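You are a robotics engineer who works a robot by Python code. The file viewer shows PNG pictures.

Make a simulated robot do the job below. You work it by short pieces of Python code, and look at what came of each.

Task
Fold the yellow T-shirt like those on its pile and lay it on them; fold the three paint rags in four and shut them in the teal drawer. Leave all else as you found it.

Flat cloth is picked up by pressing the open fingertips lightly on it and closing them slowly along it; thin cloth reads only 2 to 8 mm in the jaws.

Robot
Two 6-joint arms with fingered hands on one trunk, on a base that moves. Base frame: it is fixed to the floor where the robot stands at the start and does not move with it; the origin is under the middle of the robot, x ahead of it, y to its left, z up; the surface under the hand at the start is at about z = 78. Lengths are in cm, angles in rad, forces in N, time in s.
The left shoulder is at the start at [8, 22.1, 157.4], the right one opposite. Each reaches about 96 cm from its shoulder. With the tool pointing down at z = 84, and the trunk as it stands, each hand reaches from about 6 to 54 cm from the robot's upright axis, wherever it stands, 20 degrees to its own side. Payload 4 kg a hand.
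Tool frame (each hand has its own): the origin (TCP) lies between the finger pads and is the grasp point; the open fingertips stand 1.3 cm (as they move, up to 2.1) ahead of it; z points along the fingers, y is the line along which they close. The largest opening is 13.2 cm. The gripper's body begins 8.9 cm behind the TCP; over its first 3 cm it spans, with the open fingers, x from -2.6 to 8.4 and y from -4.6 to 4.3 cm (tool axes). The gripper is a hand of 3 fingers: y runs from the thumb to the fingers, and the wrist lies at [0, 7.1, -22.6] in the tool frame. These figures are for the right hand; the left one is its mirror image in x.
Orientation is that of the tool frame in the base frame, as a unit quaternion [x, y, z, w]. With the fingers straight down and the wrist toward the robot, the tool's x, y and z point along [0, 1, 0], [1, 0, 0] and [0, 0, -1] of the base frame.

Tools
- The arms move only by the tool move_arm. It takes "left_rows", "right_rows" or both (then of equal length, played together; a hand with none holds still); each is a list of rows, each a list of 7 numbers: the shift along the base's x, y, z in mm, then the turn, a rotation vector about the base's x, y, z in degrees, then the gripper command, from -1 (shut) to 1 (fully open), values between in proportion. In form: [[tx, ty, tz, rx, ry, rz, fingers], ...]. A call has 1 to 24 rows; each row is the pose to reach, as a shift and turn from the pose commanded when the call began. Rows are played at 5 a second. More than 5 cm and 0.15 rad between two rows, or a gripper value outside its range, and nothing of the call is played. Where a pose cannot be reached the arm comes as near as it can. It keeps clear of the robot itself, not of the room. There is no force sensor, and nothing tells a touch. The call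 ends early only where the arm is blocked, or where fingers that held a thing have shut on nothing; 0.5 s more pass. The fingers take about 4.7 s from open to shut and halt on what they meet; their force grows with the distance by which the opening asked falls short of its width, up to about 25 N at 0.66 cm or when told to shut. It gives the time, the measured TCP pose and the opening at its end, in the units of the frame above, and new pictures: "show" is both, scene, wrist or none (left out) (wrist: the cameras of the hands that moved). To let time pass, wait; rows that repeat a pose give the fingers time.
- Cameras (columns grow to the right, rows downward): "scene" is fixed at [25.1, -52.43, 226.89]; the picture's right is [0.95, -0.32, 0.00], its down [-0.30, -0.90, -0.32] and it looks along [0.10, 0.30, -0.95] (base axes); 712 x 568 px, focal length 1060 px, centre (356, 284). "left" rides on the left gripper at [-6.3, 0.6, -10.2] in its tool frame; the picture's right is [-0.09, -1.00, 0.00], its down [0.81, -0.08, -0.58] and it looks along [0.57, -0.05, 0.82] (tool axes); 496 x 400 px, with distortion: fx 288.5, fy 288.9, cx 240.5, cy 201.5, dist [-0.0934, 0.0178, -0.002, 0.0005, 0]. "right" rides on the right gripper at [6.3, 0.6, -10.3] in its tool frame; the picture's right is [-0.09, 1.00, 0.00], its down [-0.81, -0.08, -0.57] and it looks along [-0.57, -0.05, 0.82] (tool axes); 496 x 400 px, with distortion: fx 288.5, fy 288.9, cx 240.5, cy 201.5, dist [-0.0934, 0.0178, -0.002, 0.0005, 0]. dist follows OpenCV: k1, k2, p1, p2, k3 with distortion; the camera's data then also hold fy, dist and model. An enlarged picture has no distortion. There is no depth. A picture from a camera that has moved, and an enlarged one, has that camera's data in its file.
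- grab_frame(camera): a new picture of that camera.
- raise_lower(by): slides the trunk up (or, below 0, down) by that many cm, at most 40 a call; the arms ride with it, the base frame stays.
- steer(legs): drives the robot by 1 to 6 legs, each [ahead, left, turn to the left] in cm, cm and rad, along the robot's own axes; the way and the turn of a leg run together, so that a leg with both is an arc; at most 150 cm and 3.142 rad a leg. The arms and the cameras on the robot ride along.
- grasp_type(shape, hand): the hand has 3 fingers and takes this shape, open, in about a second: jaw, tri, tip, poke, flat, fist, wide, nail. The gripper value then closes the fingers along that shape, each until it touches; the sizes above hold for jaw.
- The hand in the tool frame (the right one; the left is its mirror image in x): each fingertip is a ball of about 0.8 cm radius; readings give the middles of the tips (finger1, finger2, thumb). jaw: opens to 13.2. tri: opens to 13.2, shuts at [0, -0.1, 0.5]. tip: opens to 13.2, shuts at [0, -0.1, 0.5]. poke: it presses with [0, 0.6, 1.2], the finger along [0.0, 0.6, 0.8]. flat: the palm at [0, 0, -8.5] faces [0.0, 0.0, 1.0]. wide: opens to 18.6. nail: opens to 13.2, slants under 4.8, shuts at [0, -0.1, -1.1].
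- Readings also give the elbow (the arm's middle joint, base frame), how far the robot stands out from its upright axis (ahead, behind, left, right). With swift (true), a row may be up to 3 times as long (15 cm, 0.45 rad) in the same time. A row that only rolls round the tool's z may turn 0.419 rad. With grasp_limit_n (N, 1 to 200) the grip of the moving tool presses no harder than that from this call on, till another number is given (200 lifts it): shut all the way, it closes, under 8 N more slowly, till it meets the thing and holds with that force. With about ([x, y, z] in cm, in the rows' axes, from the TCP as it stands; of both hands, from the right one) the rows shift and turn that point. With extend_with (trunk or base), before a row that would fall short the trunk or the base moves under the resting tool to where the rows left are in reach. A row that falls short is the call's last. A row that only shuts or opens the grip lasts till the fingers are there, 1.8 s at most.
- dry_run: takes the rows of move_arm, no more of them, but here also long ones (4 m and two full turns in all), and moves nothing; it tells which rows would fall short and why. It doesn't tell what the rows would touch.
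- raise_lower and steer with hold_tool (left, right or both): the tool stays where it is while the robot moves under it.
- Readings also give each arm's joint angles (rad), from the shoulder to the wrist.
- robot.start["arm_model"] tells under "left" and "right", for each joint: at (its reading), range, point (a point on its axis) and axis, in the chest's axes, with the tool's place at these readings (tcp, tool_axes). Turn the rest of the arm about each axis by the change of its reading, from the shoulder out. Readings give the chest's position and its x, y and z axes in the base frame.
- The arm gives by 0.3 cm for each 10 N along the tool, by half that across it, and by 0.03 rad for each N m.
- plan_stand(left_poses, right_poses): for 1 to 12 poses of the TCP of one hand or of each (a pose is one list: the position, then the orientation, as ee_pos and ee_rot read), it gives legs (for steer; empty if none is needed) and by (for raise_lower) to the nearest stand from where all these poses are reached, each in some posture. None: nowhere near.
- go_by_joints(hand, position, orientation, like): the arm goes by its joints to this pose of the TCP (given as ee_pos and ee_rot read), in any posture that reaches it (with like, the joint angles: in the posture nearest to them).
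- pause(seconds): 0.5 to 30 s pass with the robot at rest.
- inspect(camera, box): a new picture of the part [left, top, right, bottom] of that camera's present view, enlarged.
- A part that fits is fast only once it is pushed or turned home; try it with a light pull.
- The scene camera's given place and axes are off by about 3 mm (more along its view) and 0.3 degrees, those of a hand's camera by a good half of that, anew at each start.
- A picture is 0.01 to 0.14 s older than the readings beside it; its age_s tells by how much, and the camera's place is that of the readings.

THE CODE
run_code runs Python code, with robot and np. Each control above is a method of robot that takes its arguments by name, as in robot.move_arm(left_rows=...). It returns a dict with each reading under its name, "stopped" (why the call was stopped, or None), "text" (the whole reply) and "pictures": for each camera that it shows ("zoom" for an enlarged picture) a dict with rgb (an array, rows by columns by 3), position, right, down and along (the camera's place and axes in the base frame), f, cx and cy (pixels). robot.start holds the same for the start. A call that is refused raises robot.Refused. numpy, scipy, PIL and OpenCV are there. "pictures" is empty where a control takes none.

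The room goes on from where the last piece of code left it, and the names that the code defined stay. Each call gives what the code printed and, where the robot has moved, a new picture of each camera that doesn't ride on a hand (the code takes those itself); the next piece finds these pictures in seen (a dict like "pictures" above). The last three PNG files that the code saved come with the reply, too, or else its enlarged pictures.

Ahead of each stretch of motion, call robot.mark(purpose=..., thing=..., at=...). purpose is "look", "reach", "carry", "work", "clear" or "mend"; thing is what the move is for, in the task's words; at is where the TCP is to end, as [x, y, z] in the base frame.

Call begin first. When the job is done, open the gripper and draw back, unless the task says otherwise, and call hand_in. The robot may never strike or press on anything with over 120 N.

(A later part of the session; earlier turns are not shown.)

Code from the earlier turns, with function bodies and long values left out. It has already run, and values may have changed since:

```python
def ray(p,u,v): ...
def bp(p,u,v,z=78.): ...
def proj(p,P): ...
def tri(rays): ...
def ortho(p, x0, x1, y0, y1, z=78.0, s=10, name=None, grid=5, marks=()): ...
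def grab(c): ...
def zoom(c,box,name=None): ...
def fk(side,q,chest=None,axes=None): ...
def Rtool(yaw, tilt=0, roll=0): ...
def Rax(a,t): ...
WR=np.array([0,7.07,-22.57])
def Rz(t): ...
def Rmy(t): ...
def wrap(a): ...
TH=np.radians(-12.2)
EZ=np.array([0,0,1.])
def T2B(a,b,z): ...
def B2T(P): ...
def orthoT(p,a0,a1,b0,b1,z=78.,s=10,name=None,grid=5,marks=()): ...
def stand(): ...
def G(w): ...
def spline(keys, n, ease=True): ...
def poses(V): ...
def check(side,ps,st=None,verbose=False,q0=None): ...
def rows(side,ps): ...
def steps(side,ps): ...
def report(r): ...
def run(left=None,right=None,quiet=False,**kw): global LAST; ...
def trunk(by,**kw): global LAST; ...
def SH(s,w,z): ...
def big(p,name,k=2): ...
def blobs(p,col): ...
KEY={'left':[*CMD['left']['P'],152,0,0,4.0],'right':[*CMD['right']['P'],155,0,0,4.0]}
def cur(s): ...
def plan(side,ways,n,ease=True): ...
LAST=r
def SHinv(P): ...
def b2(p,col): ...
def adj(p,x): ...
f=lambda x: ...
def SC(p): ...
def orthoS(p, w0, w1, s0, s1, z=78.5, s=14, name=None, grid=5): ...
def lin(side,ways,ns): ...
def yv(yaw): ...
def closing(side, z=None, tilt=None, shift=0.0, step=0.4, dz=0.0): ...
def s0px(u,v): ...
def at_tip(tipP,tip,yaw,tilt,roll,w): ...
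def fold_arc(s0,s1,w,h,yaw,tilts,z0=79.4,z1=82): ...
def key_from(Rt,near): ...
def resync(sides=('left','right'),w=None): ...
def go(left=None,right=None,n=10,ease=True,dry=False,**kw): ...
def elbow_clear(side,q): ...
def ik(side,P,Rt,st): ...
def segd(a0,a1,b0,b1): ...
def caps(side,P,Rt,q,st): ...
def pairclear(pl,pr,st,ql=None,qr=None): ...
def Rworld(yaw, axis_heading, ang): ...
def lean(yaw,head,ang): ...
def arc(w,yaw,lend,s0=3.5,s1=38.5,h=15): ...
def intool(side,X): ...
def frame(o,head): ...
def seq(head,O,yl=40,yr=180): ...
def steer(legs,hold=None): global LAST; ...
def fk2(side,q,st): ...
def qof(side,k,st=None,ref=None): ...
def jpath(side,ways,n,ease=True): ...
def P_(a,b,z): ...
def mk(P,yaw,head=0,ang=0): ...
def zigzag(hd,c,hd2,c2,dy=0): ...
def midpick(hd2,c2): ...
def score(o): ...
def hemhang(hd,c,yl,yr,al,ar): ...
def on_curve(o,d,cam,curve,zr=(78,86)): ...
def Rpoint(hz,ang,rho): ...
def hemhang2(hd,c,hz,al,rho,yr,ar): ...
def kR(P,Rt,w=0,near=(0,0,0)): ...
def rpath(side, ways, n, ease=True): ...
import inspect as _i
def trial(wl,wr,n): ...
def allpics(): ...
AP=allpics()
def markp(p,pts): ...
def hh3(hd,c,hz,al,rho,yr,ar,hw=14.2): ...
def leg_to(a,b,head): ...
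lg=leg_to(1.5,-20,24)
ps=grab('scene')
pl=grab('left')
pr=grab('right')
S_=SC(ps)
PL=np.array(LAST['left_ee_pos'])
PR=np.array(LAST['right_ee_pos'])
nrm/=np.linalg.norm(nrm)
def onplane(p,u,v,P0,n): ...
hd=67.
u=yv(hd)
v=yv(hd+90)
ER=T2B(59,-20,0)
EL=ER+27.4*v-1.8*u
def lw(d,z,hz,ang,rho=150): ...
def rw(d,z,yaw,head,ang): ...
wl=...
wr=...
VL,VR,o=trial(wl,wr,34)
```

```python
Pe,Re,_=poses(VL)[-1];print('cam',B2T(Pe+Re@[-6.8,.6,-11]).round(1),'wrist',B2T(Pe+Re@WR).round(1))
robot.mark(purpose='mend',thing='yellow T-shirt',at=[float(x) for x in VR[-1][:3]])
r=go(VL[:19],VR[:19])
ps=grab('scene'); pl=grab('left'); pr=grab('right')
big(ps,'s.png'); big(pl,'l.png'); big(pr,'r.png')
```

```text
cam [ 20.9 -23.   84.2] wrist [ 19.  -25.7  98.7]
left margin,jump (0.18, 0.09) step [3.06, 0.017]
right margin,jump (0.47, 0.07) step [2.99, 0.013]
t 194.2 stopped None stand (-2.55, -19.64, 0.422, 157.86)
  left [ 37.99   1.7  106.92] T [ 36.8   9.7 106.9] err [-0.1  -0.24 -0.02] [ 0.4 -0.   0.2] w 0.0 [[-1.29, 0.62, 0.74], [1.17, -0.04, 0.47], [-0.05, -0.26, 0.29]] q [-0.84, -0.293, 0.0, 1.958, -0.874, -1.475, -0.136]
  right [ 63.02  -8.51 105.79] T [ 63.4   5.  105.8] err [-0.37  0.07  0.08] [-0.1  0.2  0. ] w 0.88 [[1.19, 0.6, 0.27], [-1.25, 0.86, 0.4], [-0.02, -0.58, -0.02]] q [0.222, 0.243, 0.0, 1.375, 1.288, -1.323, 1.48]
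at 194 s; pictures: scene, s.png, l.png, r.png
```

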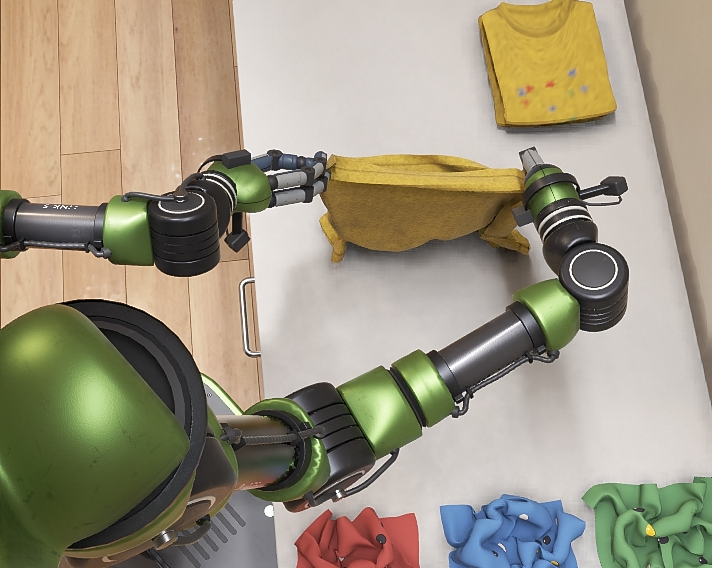

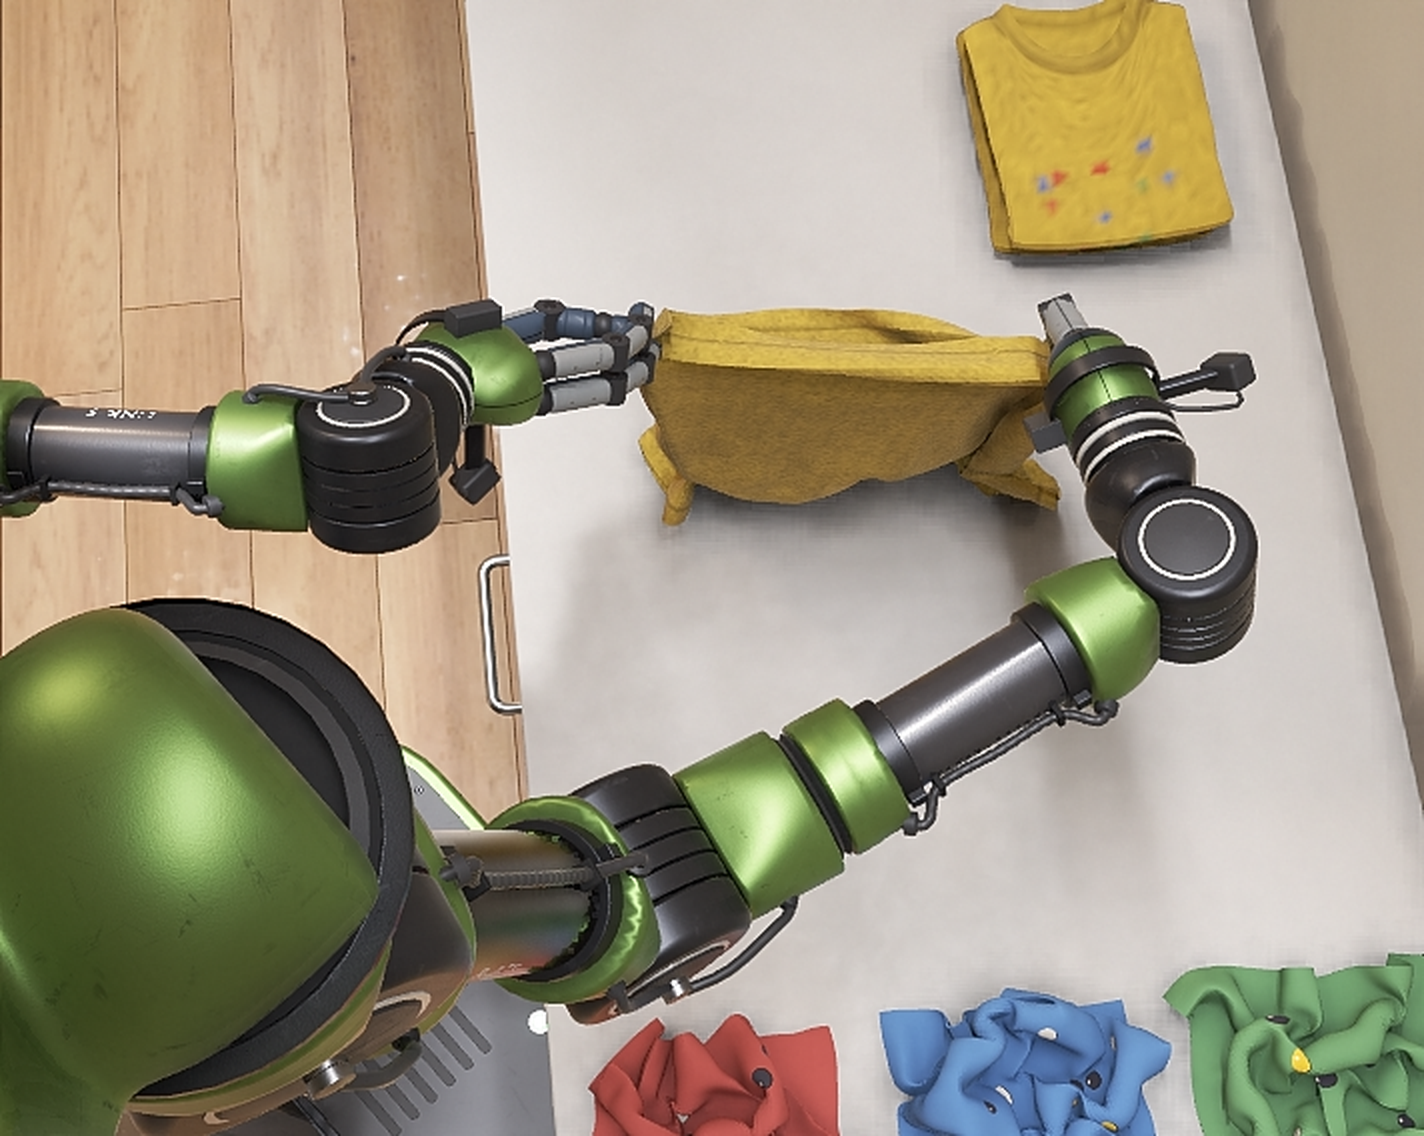

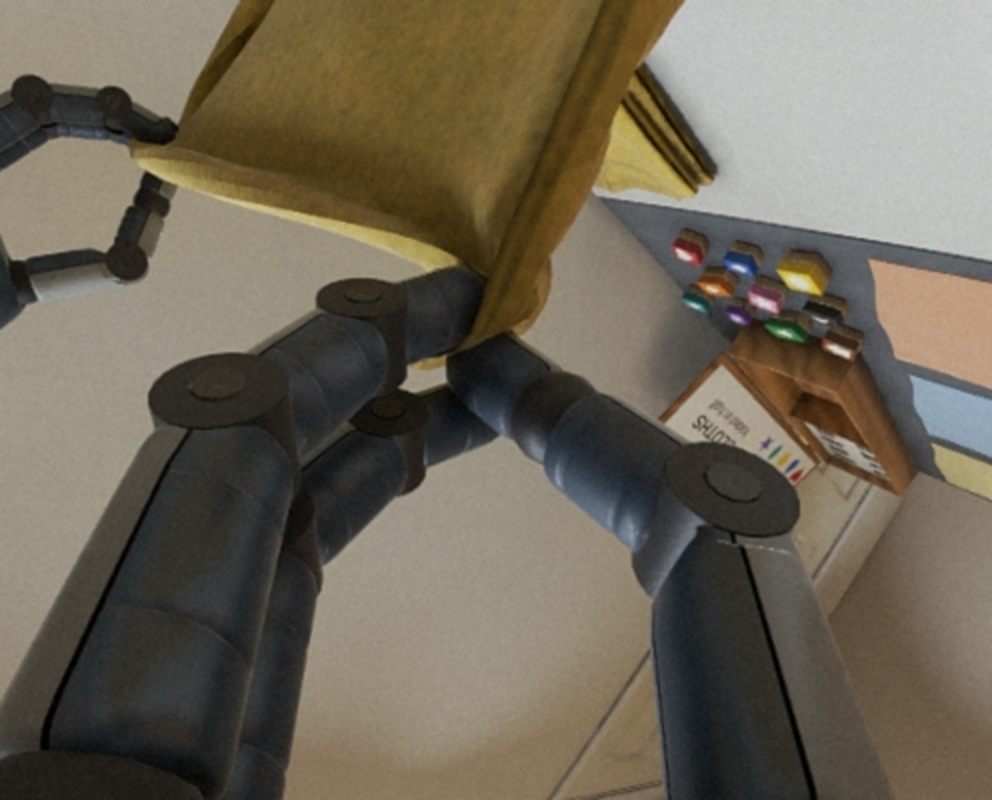

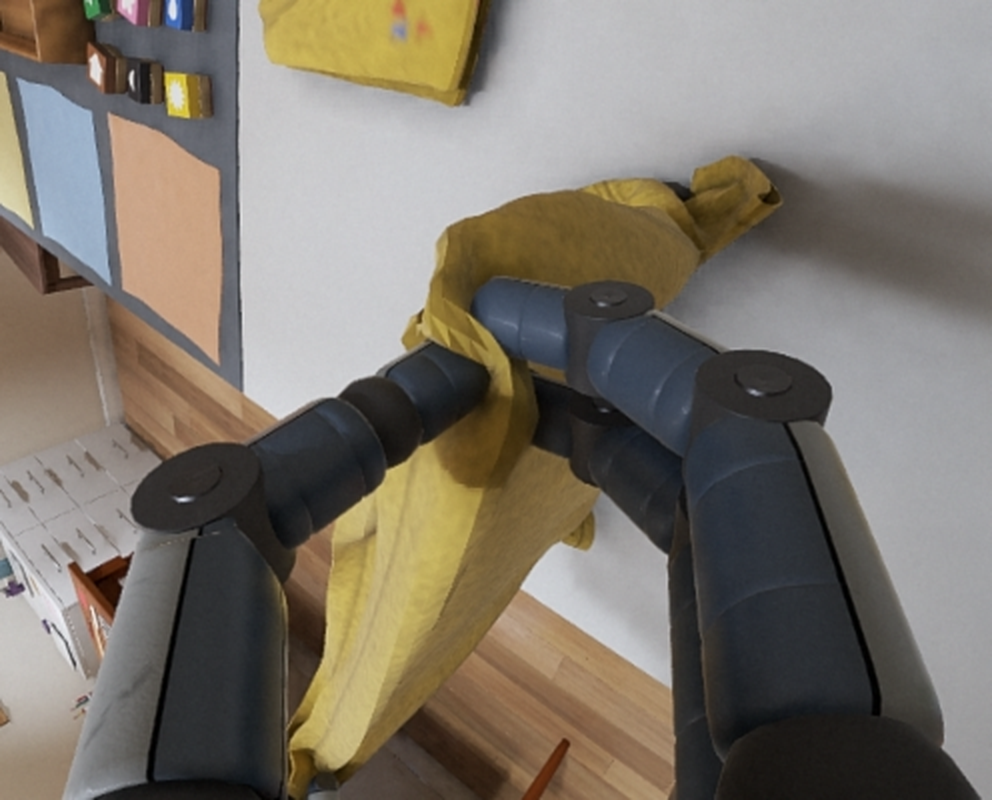

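```python
r=go(VL[19:],VR[19:])
ps=grab('scene'); pl=grab('left'); pr=grab('right')
big(ps,'s.png'); big(pl,'l.png'); big(pr,'r.png')
```

```text
left margin,jump (0.34, 0.12) step [3.06, 0.023]
right margin,jump (0.38, 0.07) step [2.96, 0.018]
t 198.7 stopped None stand (-2.55, -19.64, 0.422, 157.86)
  left [ 27.37 -23.3   81.05] T [ 31.7 -17.   81. ] err [-0.15 -0.33  0.05] [0.3 0.1 0.3] w 0.0 [[-1.29, 0.62, 0.74], [1.29, -0.09, 0.4], [-0.05, -0.26, 0.29]] q [-1.511, 0.23, 0.0, 0.702, -0.62, -1.393, 0.564]
  right [ 53.06 -31.95  80.82] T [ 58.6 -20.   80.8] err [-0.38  0.07  0.02] [-0.1 -0.   0.2] w 0.88 [[1.19, 0.6, 0.27], [-1.21, 0.86, 0.42], [-0.02, -0.58, -0.02]] q [0.723, 0.211, 0.0, 0.71, 1.166, -1.386, 0.801]
at 199 s; pictures: scene, s.png, l.png, r.png
```

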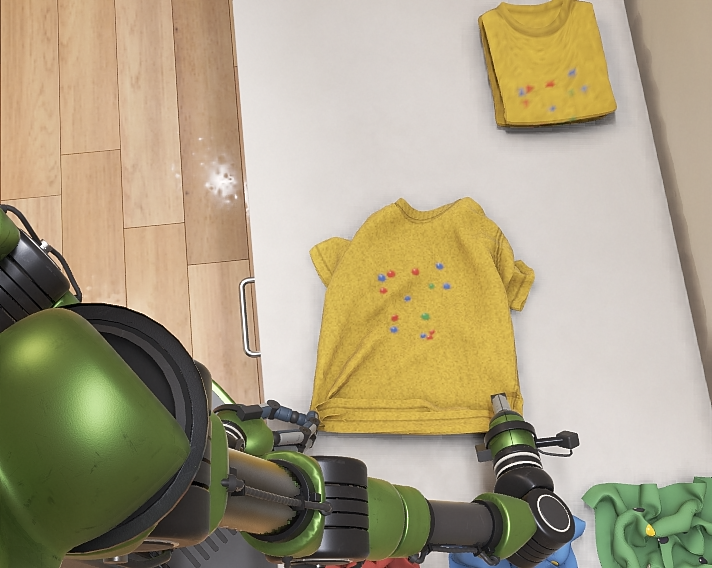

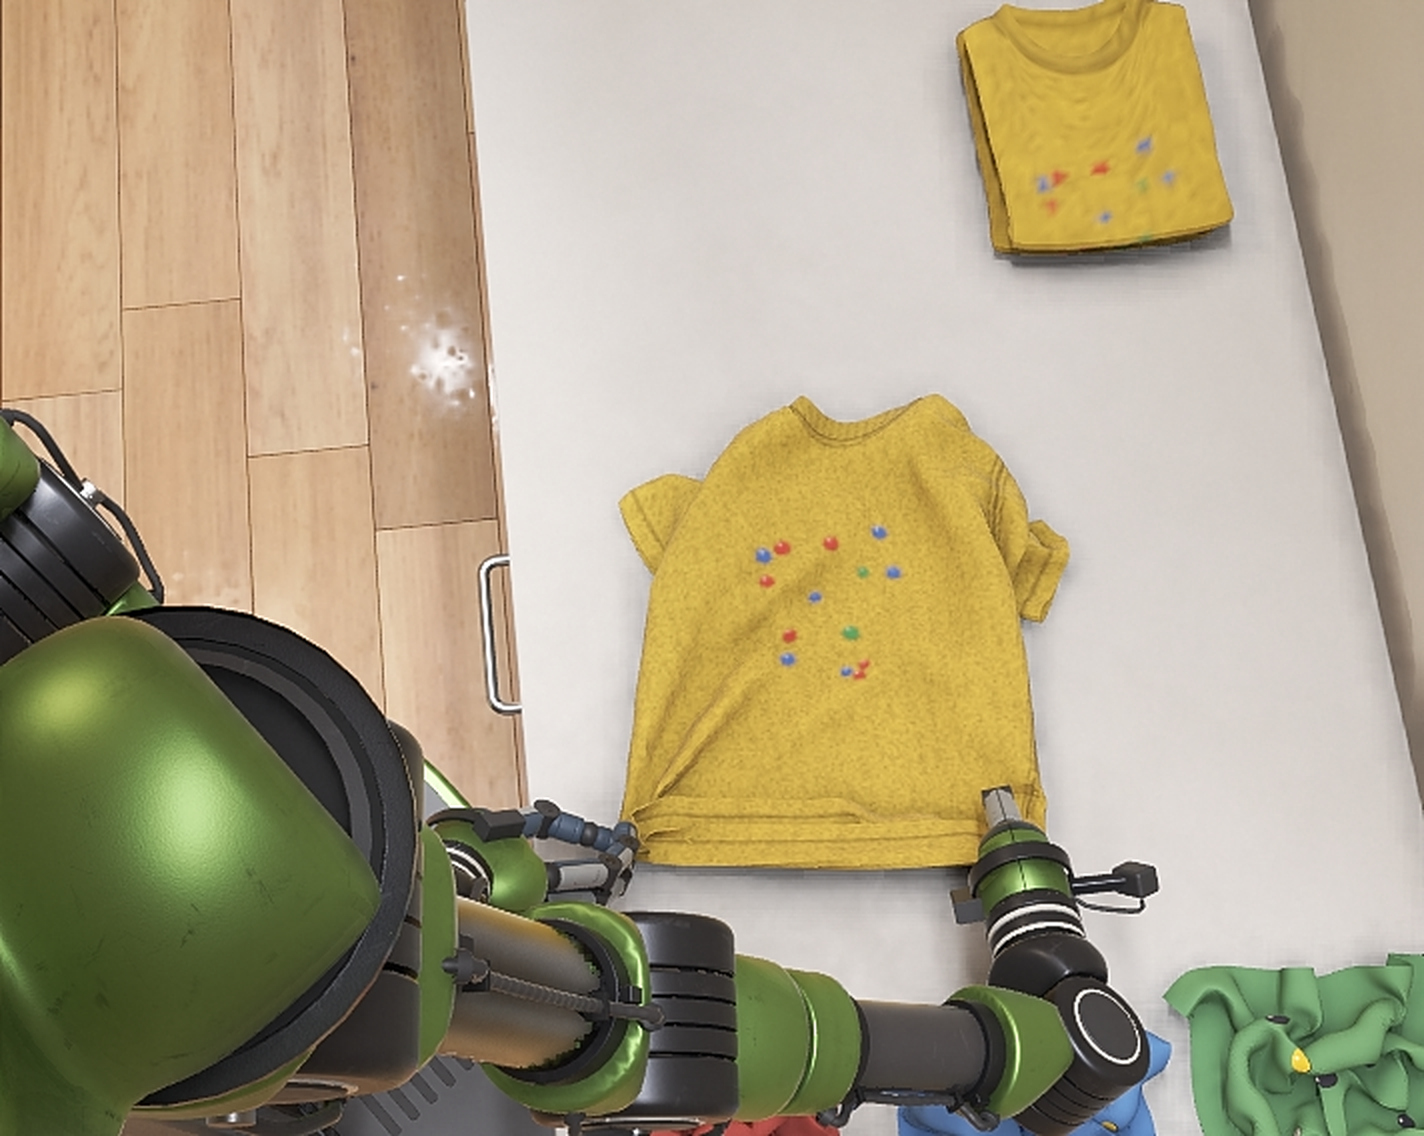

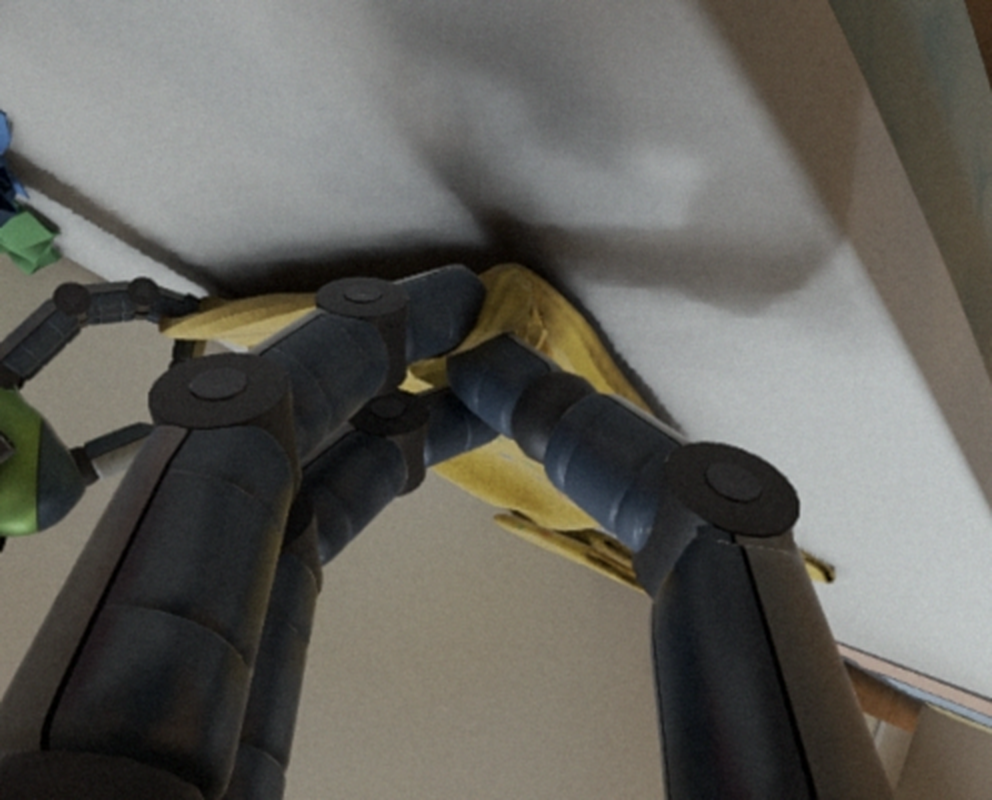

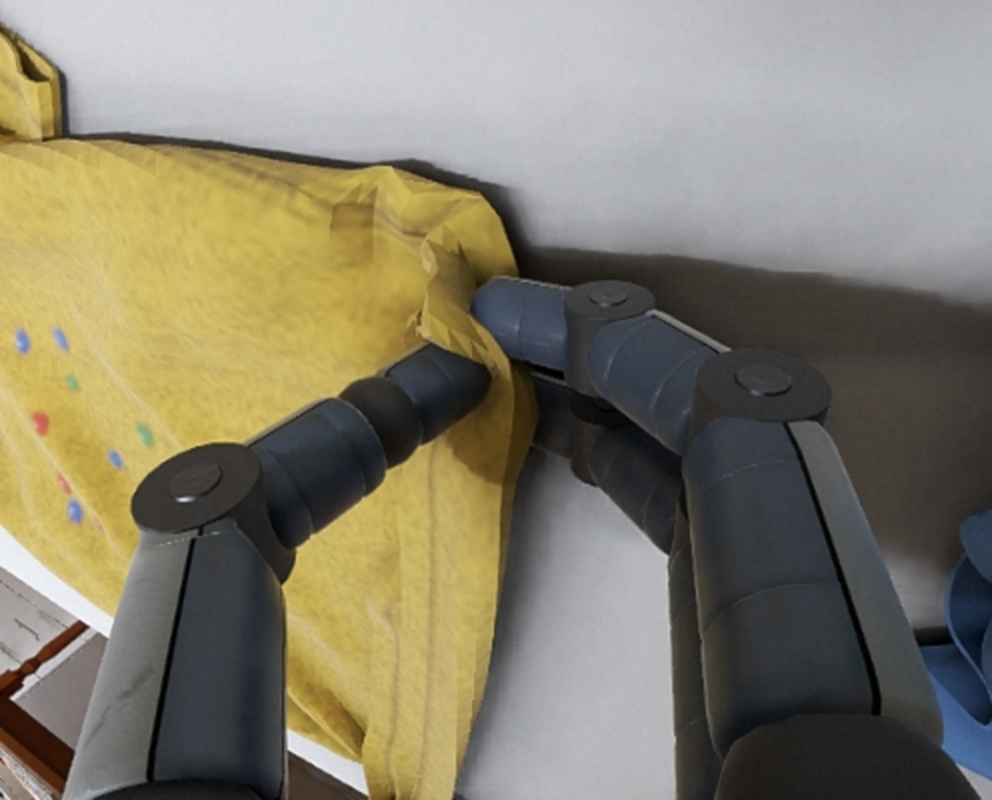

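```python
z=zoom('scene',(290,180,560,450),'z1.png')
orthoT(SC(z),24,76,-26,26,78.6,18,'o1.png');
print([n for n,p in AP.items() if abs(p['position'][2]-226.9)<2])
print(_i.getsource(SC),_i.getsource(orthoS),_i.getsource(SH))
```

```text
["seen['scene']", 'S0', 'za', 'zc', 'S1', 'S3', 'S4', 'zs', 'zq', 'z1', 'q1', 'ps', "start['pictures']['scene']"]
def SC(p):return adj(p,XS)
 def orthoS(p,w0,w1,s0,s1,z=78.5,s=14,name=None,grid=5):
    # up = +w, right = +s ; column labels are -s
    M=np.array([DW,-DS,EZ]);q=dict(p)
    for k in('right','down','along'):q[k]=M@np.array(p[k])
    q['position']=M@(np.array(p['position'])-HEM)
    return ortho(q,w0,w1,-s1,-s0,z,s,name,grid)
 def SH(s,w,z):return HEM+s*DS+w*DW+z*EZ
at 199 s; pictures: z1.png, o1.png
```

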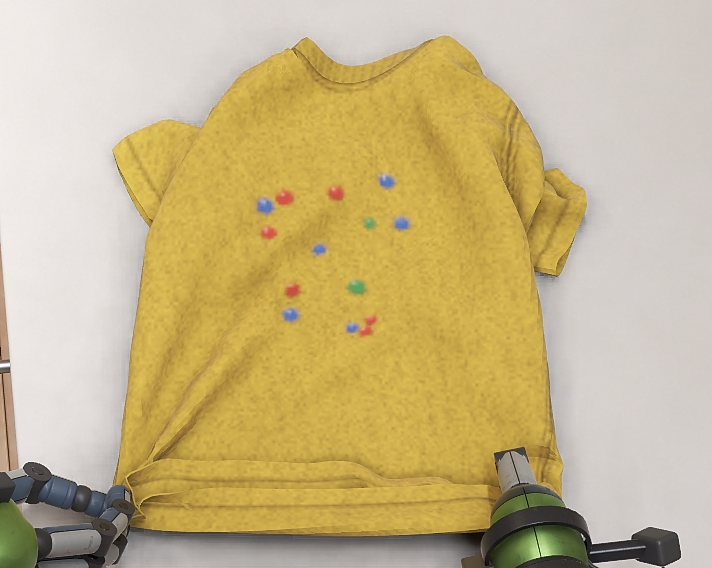

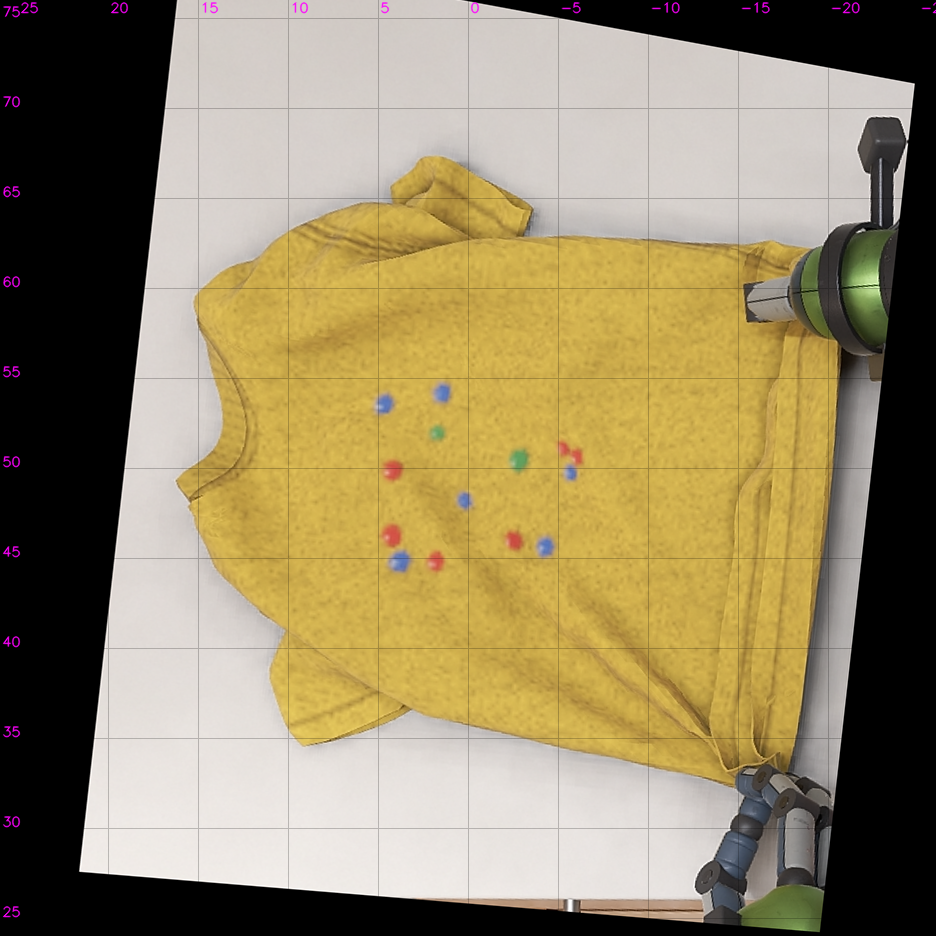

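```python
im=orthoS(SC(AP['S0']),-28,28,-2,47,78.45,18,'o2.png')
im=orthoS(AP['L1'],-28,28,-2,47,78.45,18,'o.png')
```

```text
at 199 s; pictures: o2.png, o.png
```

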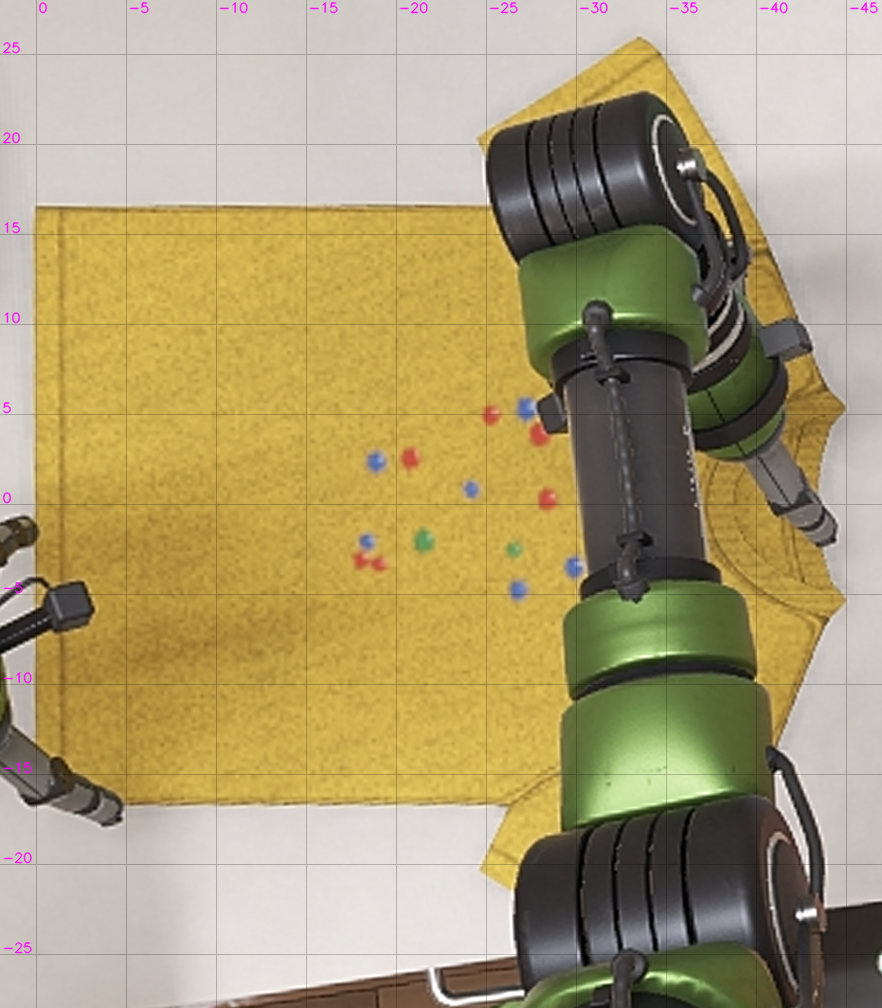

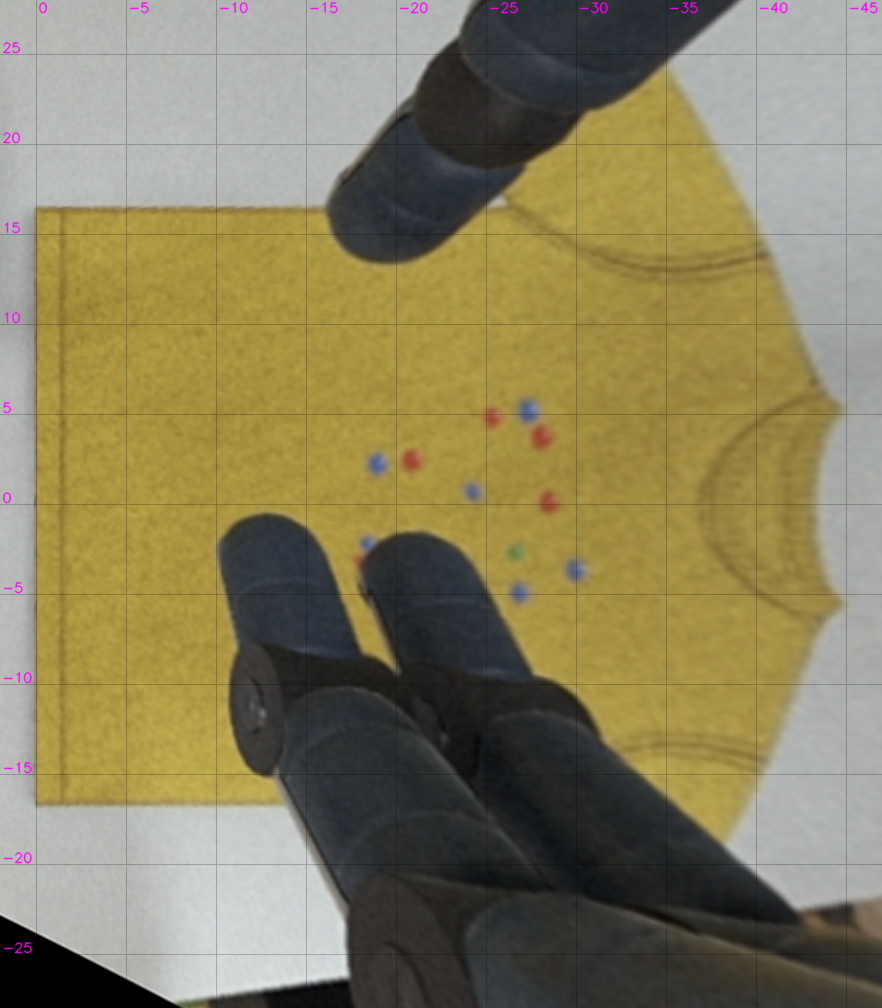

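```python
def pr_(a,b,z,th):
    # right TCP at T(a,b); hem line turned so that the collar heads th (table frame)
    hd=th+np.degrees(TH);return T2B(a,b,z),T2B(a,b,z+.6)+27.3*yv(hd+90)-1.8*yv(hd),hd
def both(t,a,b,z,th,angl,angr,dy=-160,dz=0):
    PR,PL,hd=pr_(a,b,z,th)
    return (t,PL+dz*EZ,Rpoint(hd-60,angl,150),0),(t,PR,Rworld(hd+dy,hd,angr),0)
for bs in(35,32):
  for ar in(45,55):
    W=[both(.35,59.5,-3,99,80,60,33),both(.7,60,17,117,82,68,42),both(1,60,bs,122,83,70,ar)]
    VL,VR,o=trial([w[0] for w in W],[w[1] for w in W],20);print(bs,ar,o)
```

```text
35 45 ((0.23, 0.2), (0.44, 0.15), (np.float64(4.48), 0.04), (np.float64(4.59), 0.026), np.float64(27.5), np.float64(27.4), ((8.6, 4, 'wr', 'up'), 0.23, 0.44))
35 55 ((0.23, 0.2), (0.44, 0.15), (np.float64(4.48), 0.04), (np.float64(4.59), 0.042), np.float64(27.5), np.float64(27.4), ((8.6, 4, 'wr', 'up'), 0.23, 0.44))
32 45 ((0.22, 0.2), (0.44, 0.15), (np.float64(4.55), 0.04), (np.float64(4.66), 0.026), np.float64(27.5), np.float64(27.4), ((8.6, 4, 'wr', 'up'), 0.22, 0.44))
32 55 ((0.22, 0.2), (0.44, 0.15), (np.float64(4.55), 0.04), (np.float64(4.66), 0.042), np.float64(27.5), np.float64(27.4), ((8.6, 4, 'wr', 'up'), 0.22, 0.44))
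at 199 s; pictures: none, as the robot has not moved
```

```python
W=[both(.36,58.8,-3,100,80,60,33),both(.68,58.7,16,118.5,82,68,42),both(1,58.5,34,123,84,70,45)]
VL,VR,o=trial([w[0] for w in W],[w[1] for w in W],24);print(o)
robot.mark(purpose='mend',thing='yellow T-shirt',at=[float(x) for x in VR[-1][:3]])
r=go(VL,VR)
ps=grab('scene'); pl=grab('left'); pr=grab('right')
big(ps,'s.png'); big(pl,'l.png'); big(pr,'r.png')
```

```text
((0.16, 0.17), (0.43, 0.14), (np.float64(4.09), 0.032), (np.float64(4.18), 0.023), np.float64(27.5), np.float64(27.4), ((8.2, 5, 'wr', 'up'), 0.16, 0.43))
left margin,jump (0.16, 0.17) step [4.09, 0.032]
right margin,jump (0.43, 0.14) step [4.18, 0.023]
t 204.7 stopped None stand (-2.55, -19.64, 0.422, 157.85)
  left [ 37.76  27.41 123.62] T [ 31.1  34.8 123.6] err [-0.11 -0.28  0.02] [ 0.4 -0.1  0.1] w 0.0 [[-1.29, 0.62, 0.74], [1.27, -0.07, 0.41], [-0.05, -0.26, 0.29]] q [0.089, -0.211, 0.0, 2.32, -0.387, -1.203, -1.002]
  right [ 64.02  20.96 123.02] T [ 58.1  34.  123. ] err [-0.34  0.09  0.02] [-0.3  0.3 -0.1] w 0.88 [[1.19, 0.6, 0.27], [-1.24, 0.77, 0.38], [-0.02, -0.58, -0.02]] q [-0.255, 0.623, 0.0, 1.201, 1.185, -0.873, 1.772]
at 205 s; pictures: scene, s.png, l.png, r.png
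```

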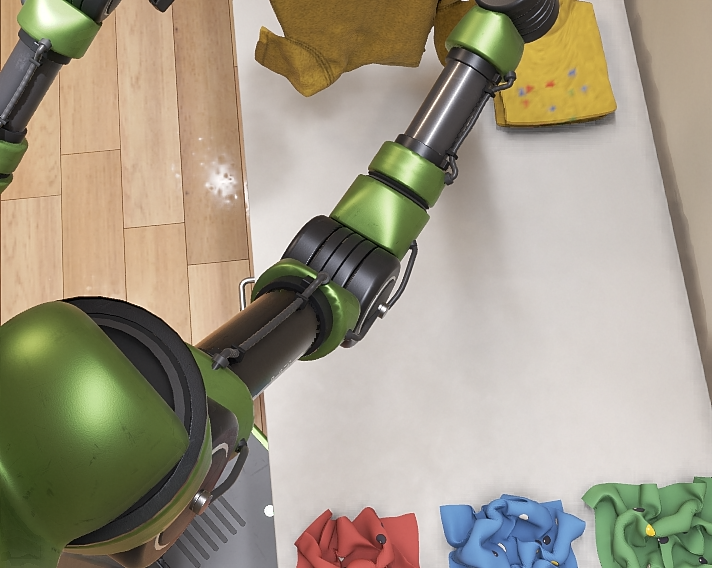

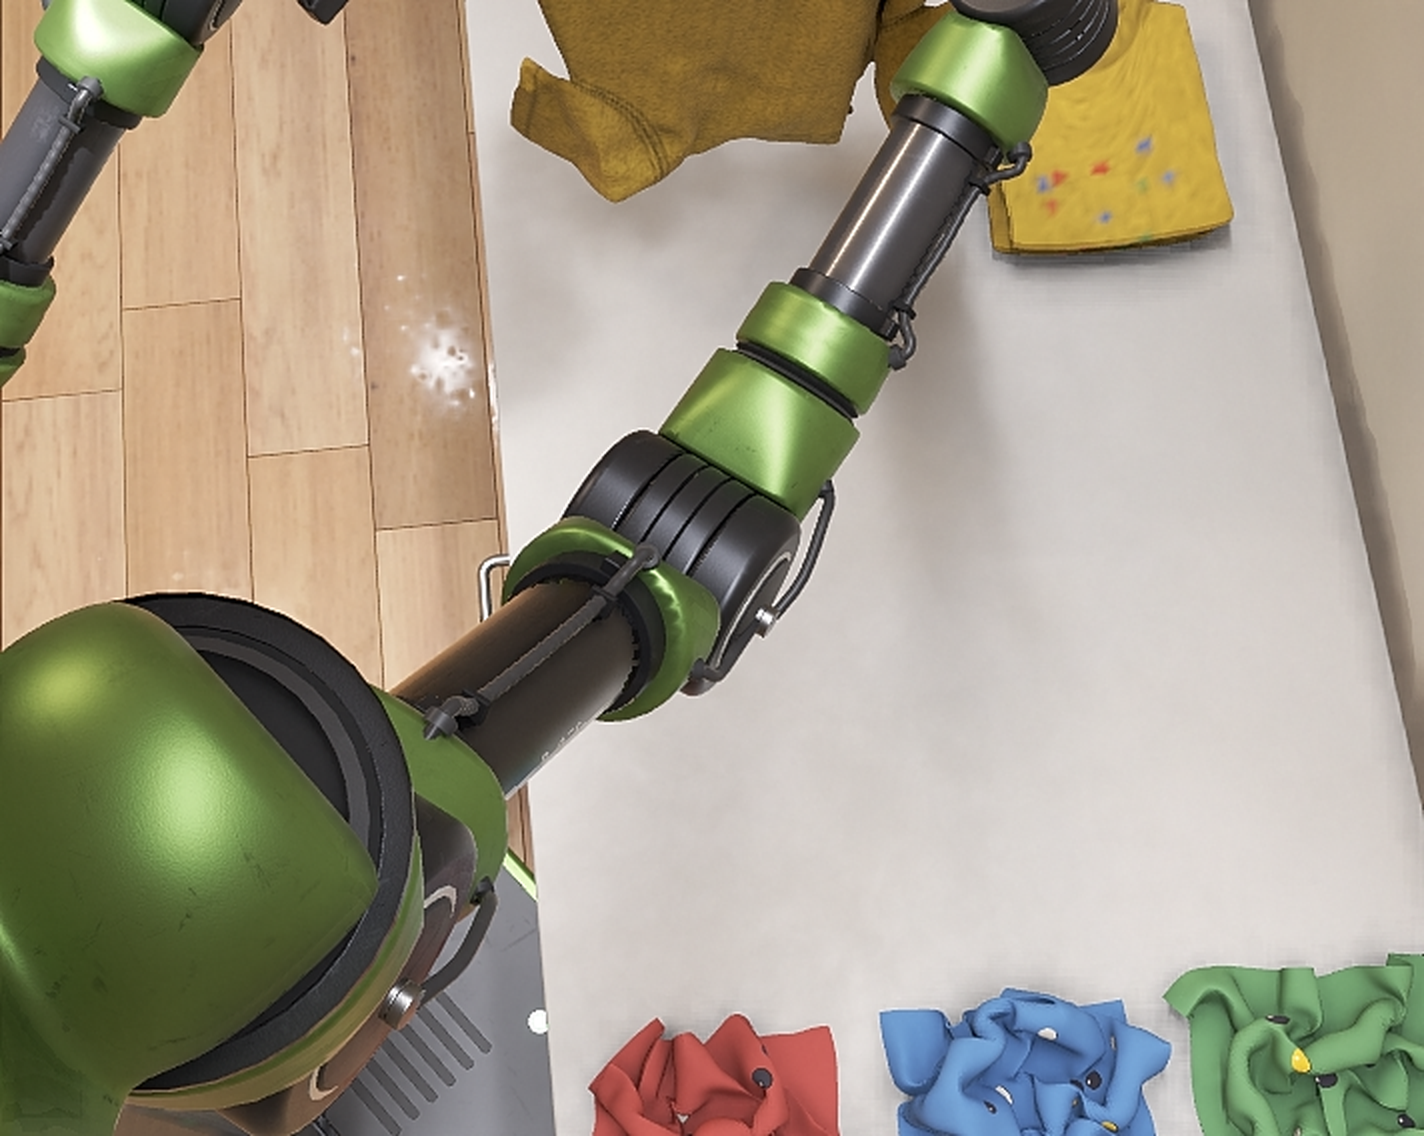

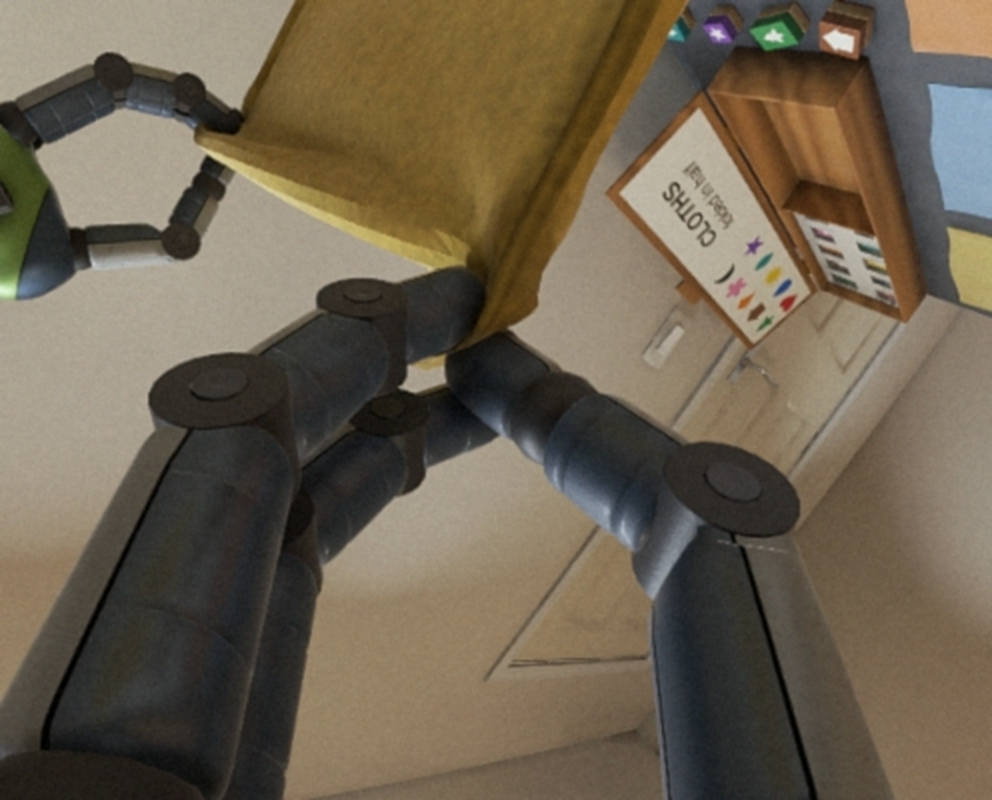

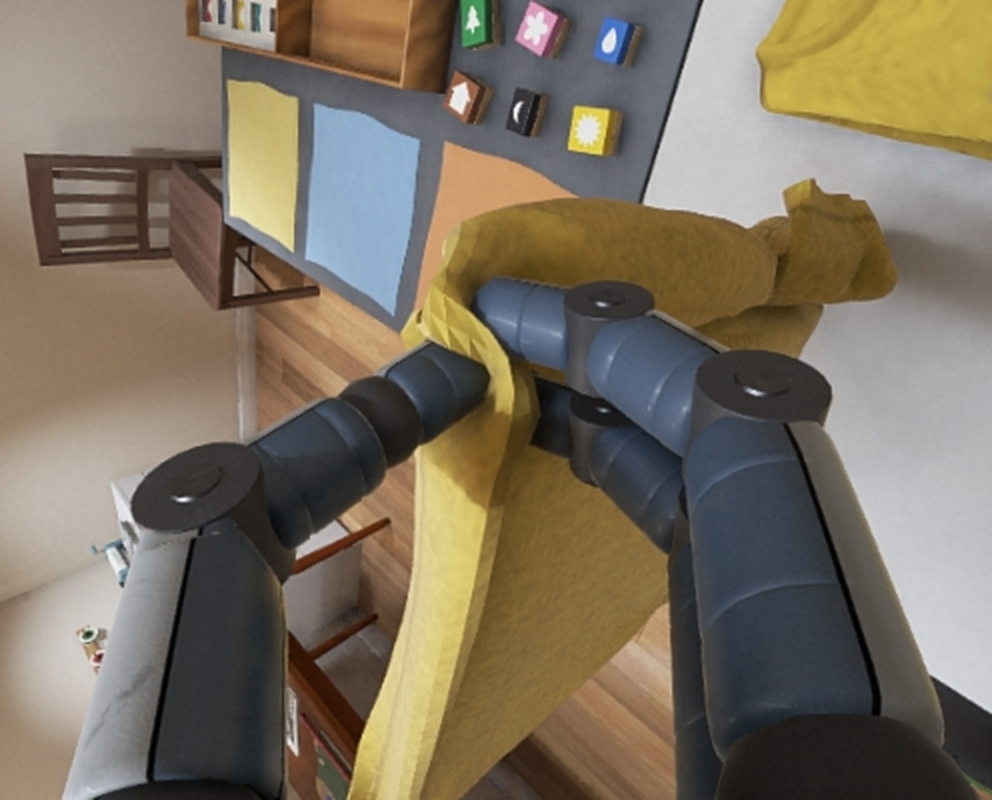

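```python
bz=[(29,120),(22,116.3),(15,112.3),(8.5,107.6),(2.5,102.6),(-3,97.6),(-7.8,93),(-12,88.8),(-15.5,85.4),(-18.2,82.8),(-20,81.3),(-20.5,80.8)]
VL=[];VR=[];nl=KEY['left'][3:6];nr=KEY['right'][3:6]
for b_,z_ in bz:
    f=(34-b_)/54.5
    l_,r_=both(0,58.5+1.5*f,b_,z_,84-3*f,70-22*f**1.6,45-19*f,dz=-.4*f)
    nl=key_from(l_[2],nl);nr=key_from(r_[2],nr)
    VL.append([*l_[1],*nl,0]);VR.append([*r_[1],*nr,0])
VL=np.array(VL);VR=np.array(VR)
print(pairclear(poses(VL),poses(VR),stand()),B2T(VL[-1][:3]))
print(check('left',poses(VL))[:2],check('right',poses(VR))[:2],steps('left',poses(VL)),steps('right',poses(VR)))
print(robot.dry_run(left_rows=rows('left',poses(VL)),right_rows=rows('right',poses(VR)))['text'])
robot.mark(purpose='mend',thing='yellow T-shirt',at=[float(x) for x in VR[-1][:3]])
r=go(VL,VR,swift=True)
ps=grab('scene'); pl=grab('left'); pr=grab('right')
z=zoom('scene',(270,130,590,450),'z1.png');big(pl,'l.png'); big(pr,'r.png')
```

```text
((8.0, 6, 'wr', 'up'), 0.02, 0.24) [ 32.75452626 -18.00717812  81.        ]
(0.02, 0.3) (0.24, 0.18) (np.float64(7.93), 0.047) (np.float64(8.06), 0.043)
every row is in reach
left fingertips at the last pose, as now bent (base frame): [[28.4, -25.9, 79.9], [29.0, -24.1, 81.5], [28.2, -24.6, 80.7]]
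right fingertips at the last pose, as now bent (base frame): [[55.2, -33.2, 80.5], [52.8, -33.1, 80.0], [53.9, -32.1, 81.1]]
left margin,jump (0.02, 0.3) step [7.93, 0.047]
right margin,jump (0.24, 0.18) step [8.06, 0.043]
t 208.8 stopped None stand (-2.55, -19.63, 0.422, 157.86)
  left [ 28.1  -24.78  81.19] T [ 32.7 -18.3  81.2] err [-0.11 -0.26  0.19] [ 0.3 -0.2  0.1] w 0.0 [[-1.16, 0.56, 0.67], [1.27, -0.07, 0.41], [-0.05, -0.26, 0.29]] q [-1.515, 0.525, 0.0, 0.183, -0.572, -1.269, 0.794]
  right [ 53.94 -32.78  80.84] T [ 59.6 -20.6  80.8] err [-0.37 -0.06  0.04] [0.1 0.5 0. ] w 0.86 [[1.19, 0.6, 0.27], [-1.24, 0.77, 0.38], [-0.02, -0.58, -0.02]] q [0.733, 0.307, 0.0, 0.564, 1.117, -1.428, 0.702]
at 209 s; pictures: scene, z1.png, l.png, r.png
```

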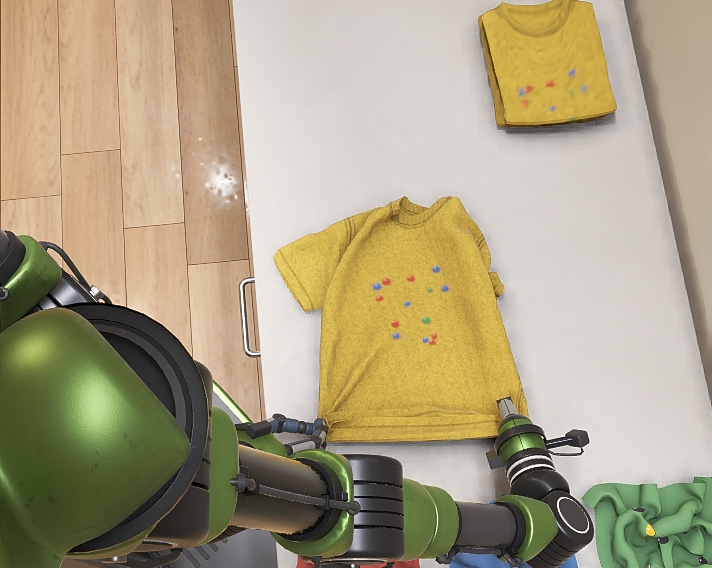

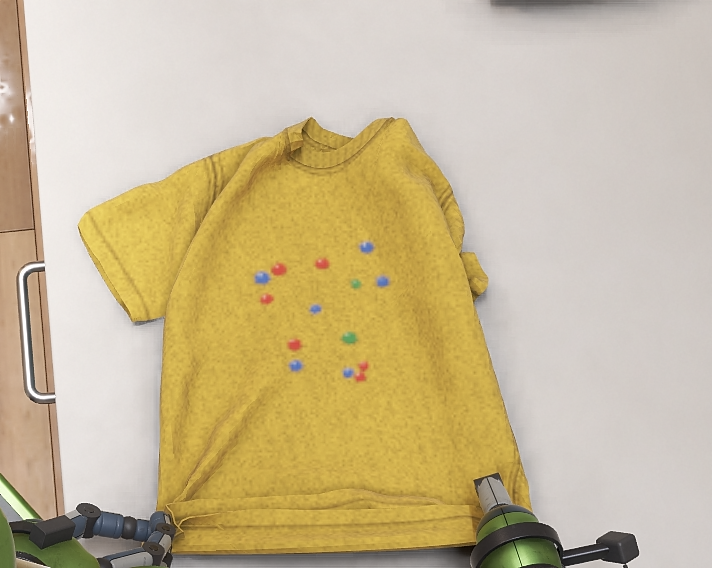

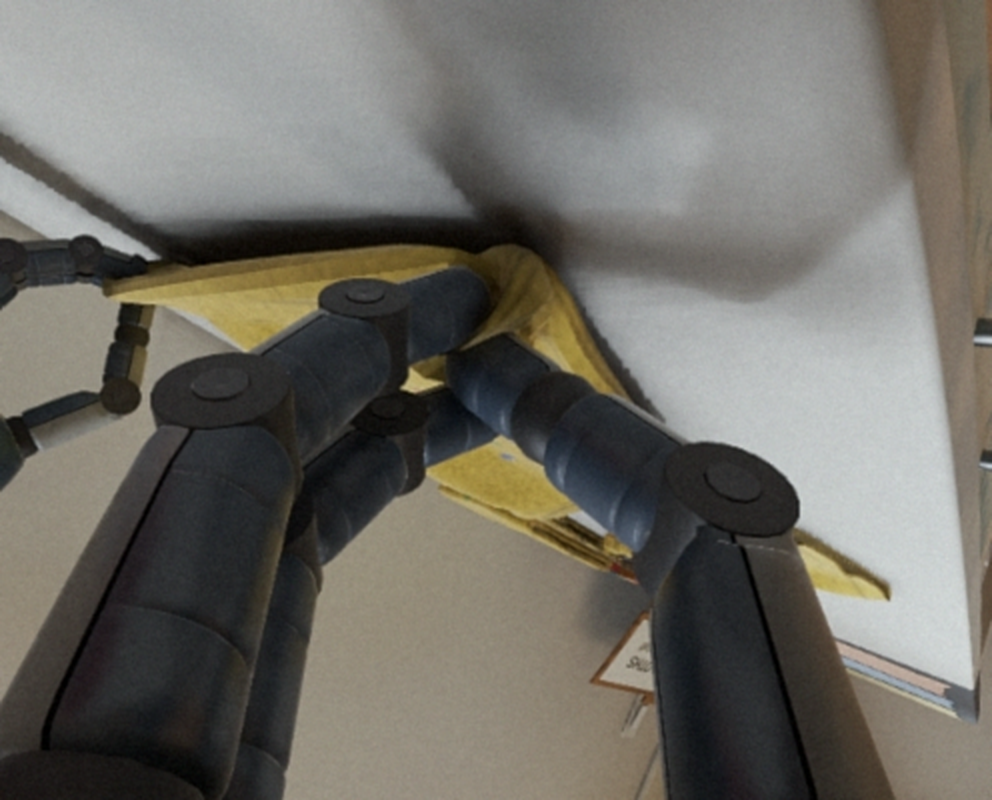

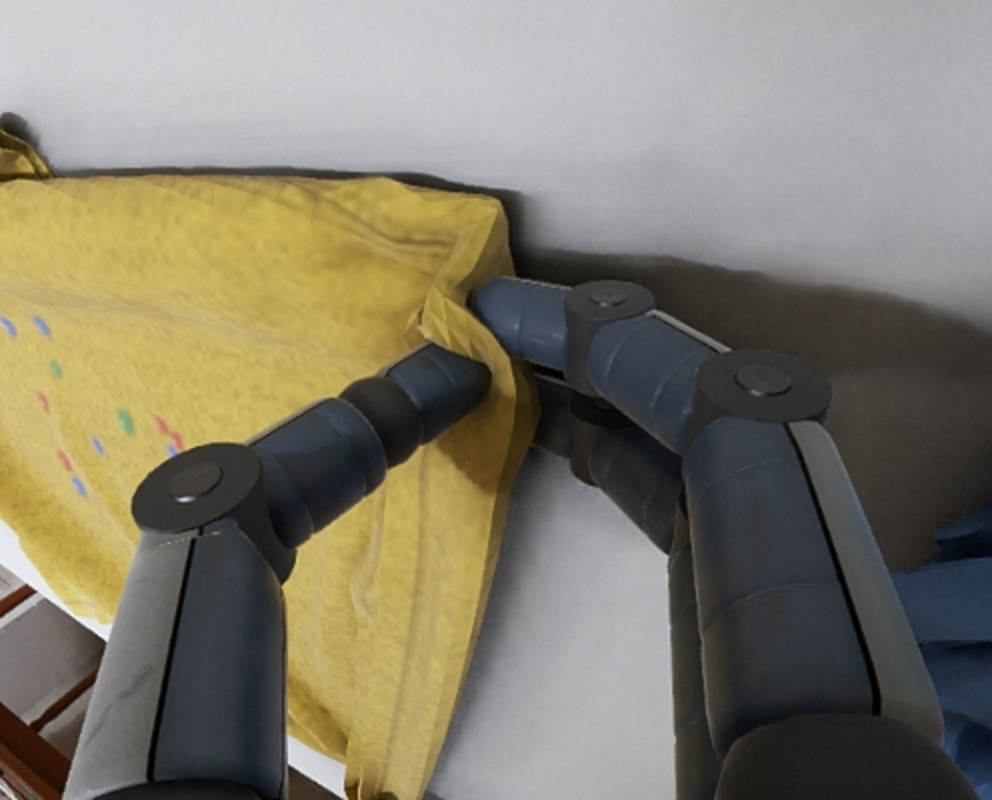

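```python
orthoT(SC(z),24,76,-26,26,78.6,18,'o1.png');
zc2=zoom('scene',(350,180,510,310),'z2.png');zh=zoom('scene',(295,380,415,470),'z3.png')
```

```text
at 209 s; pictures: o1.png, z2.png, z3.png
```

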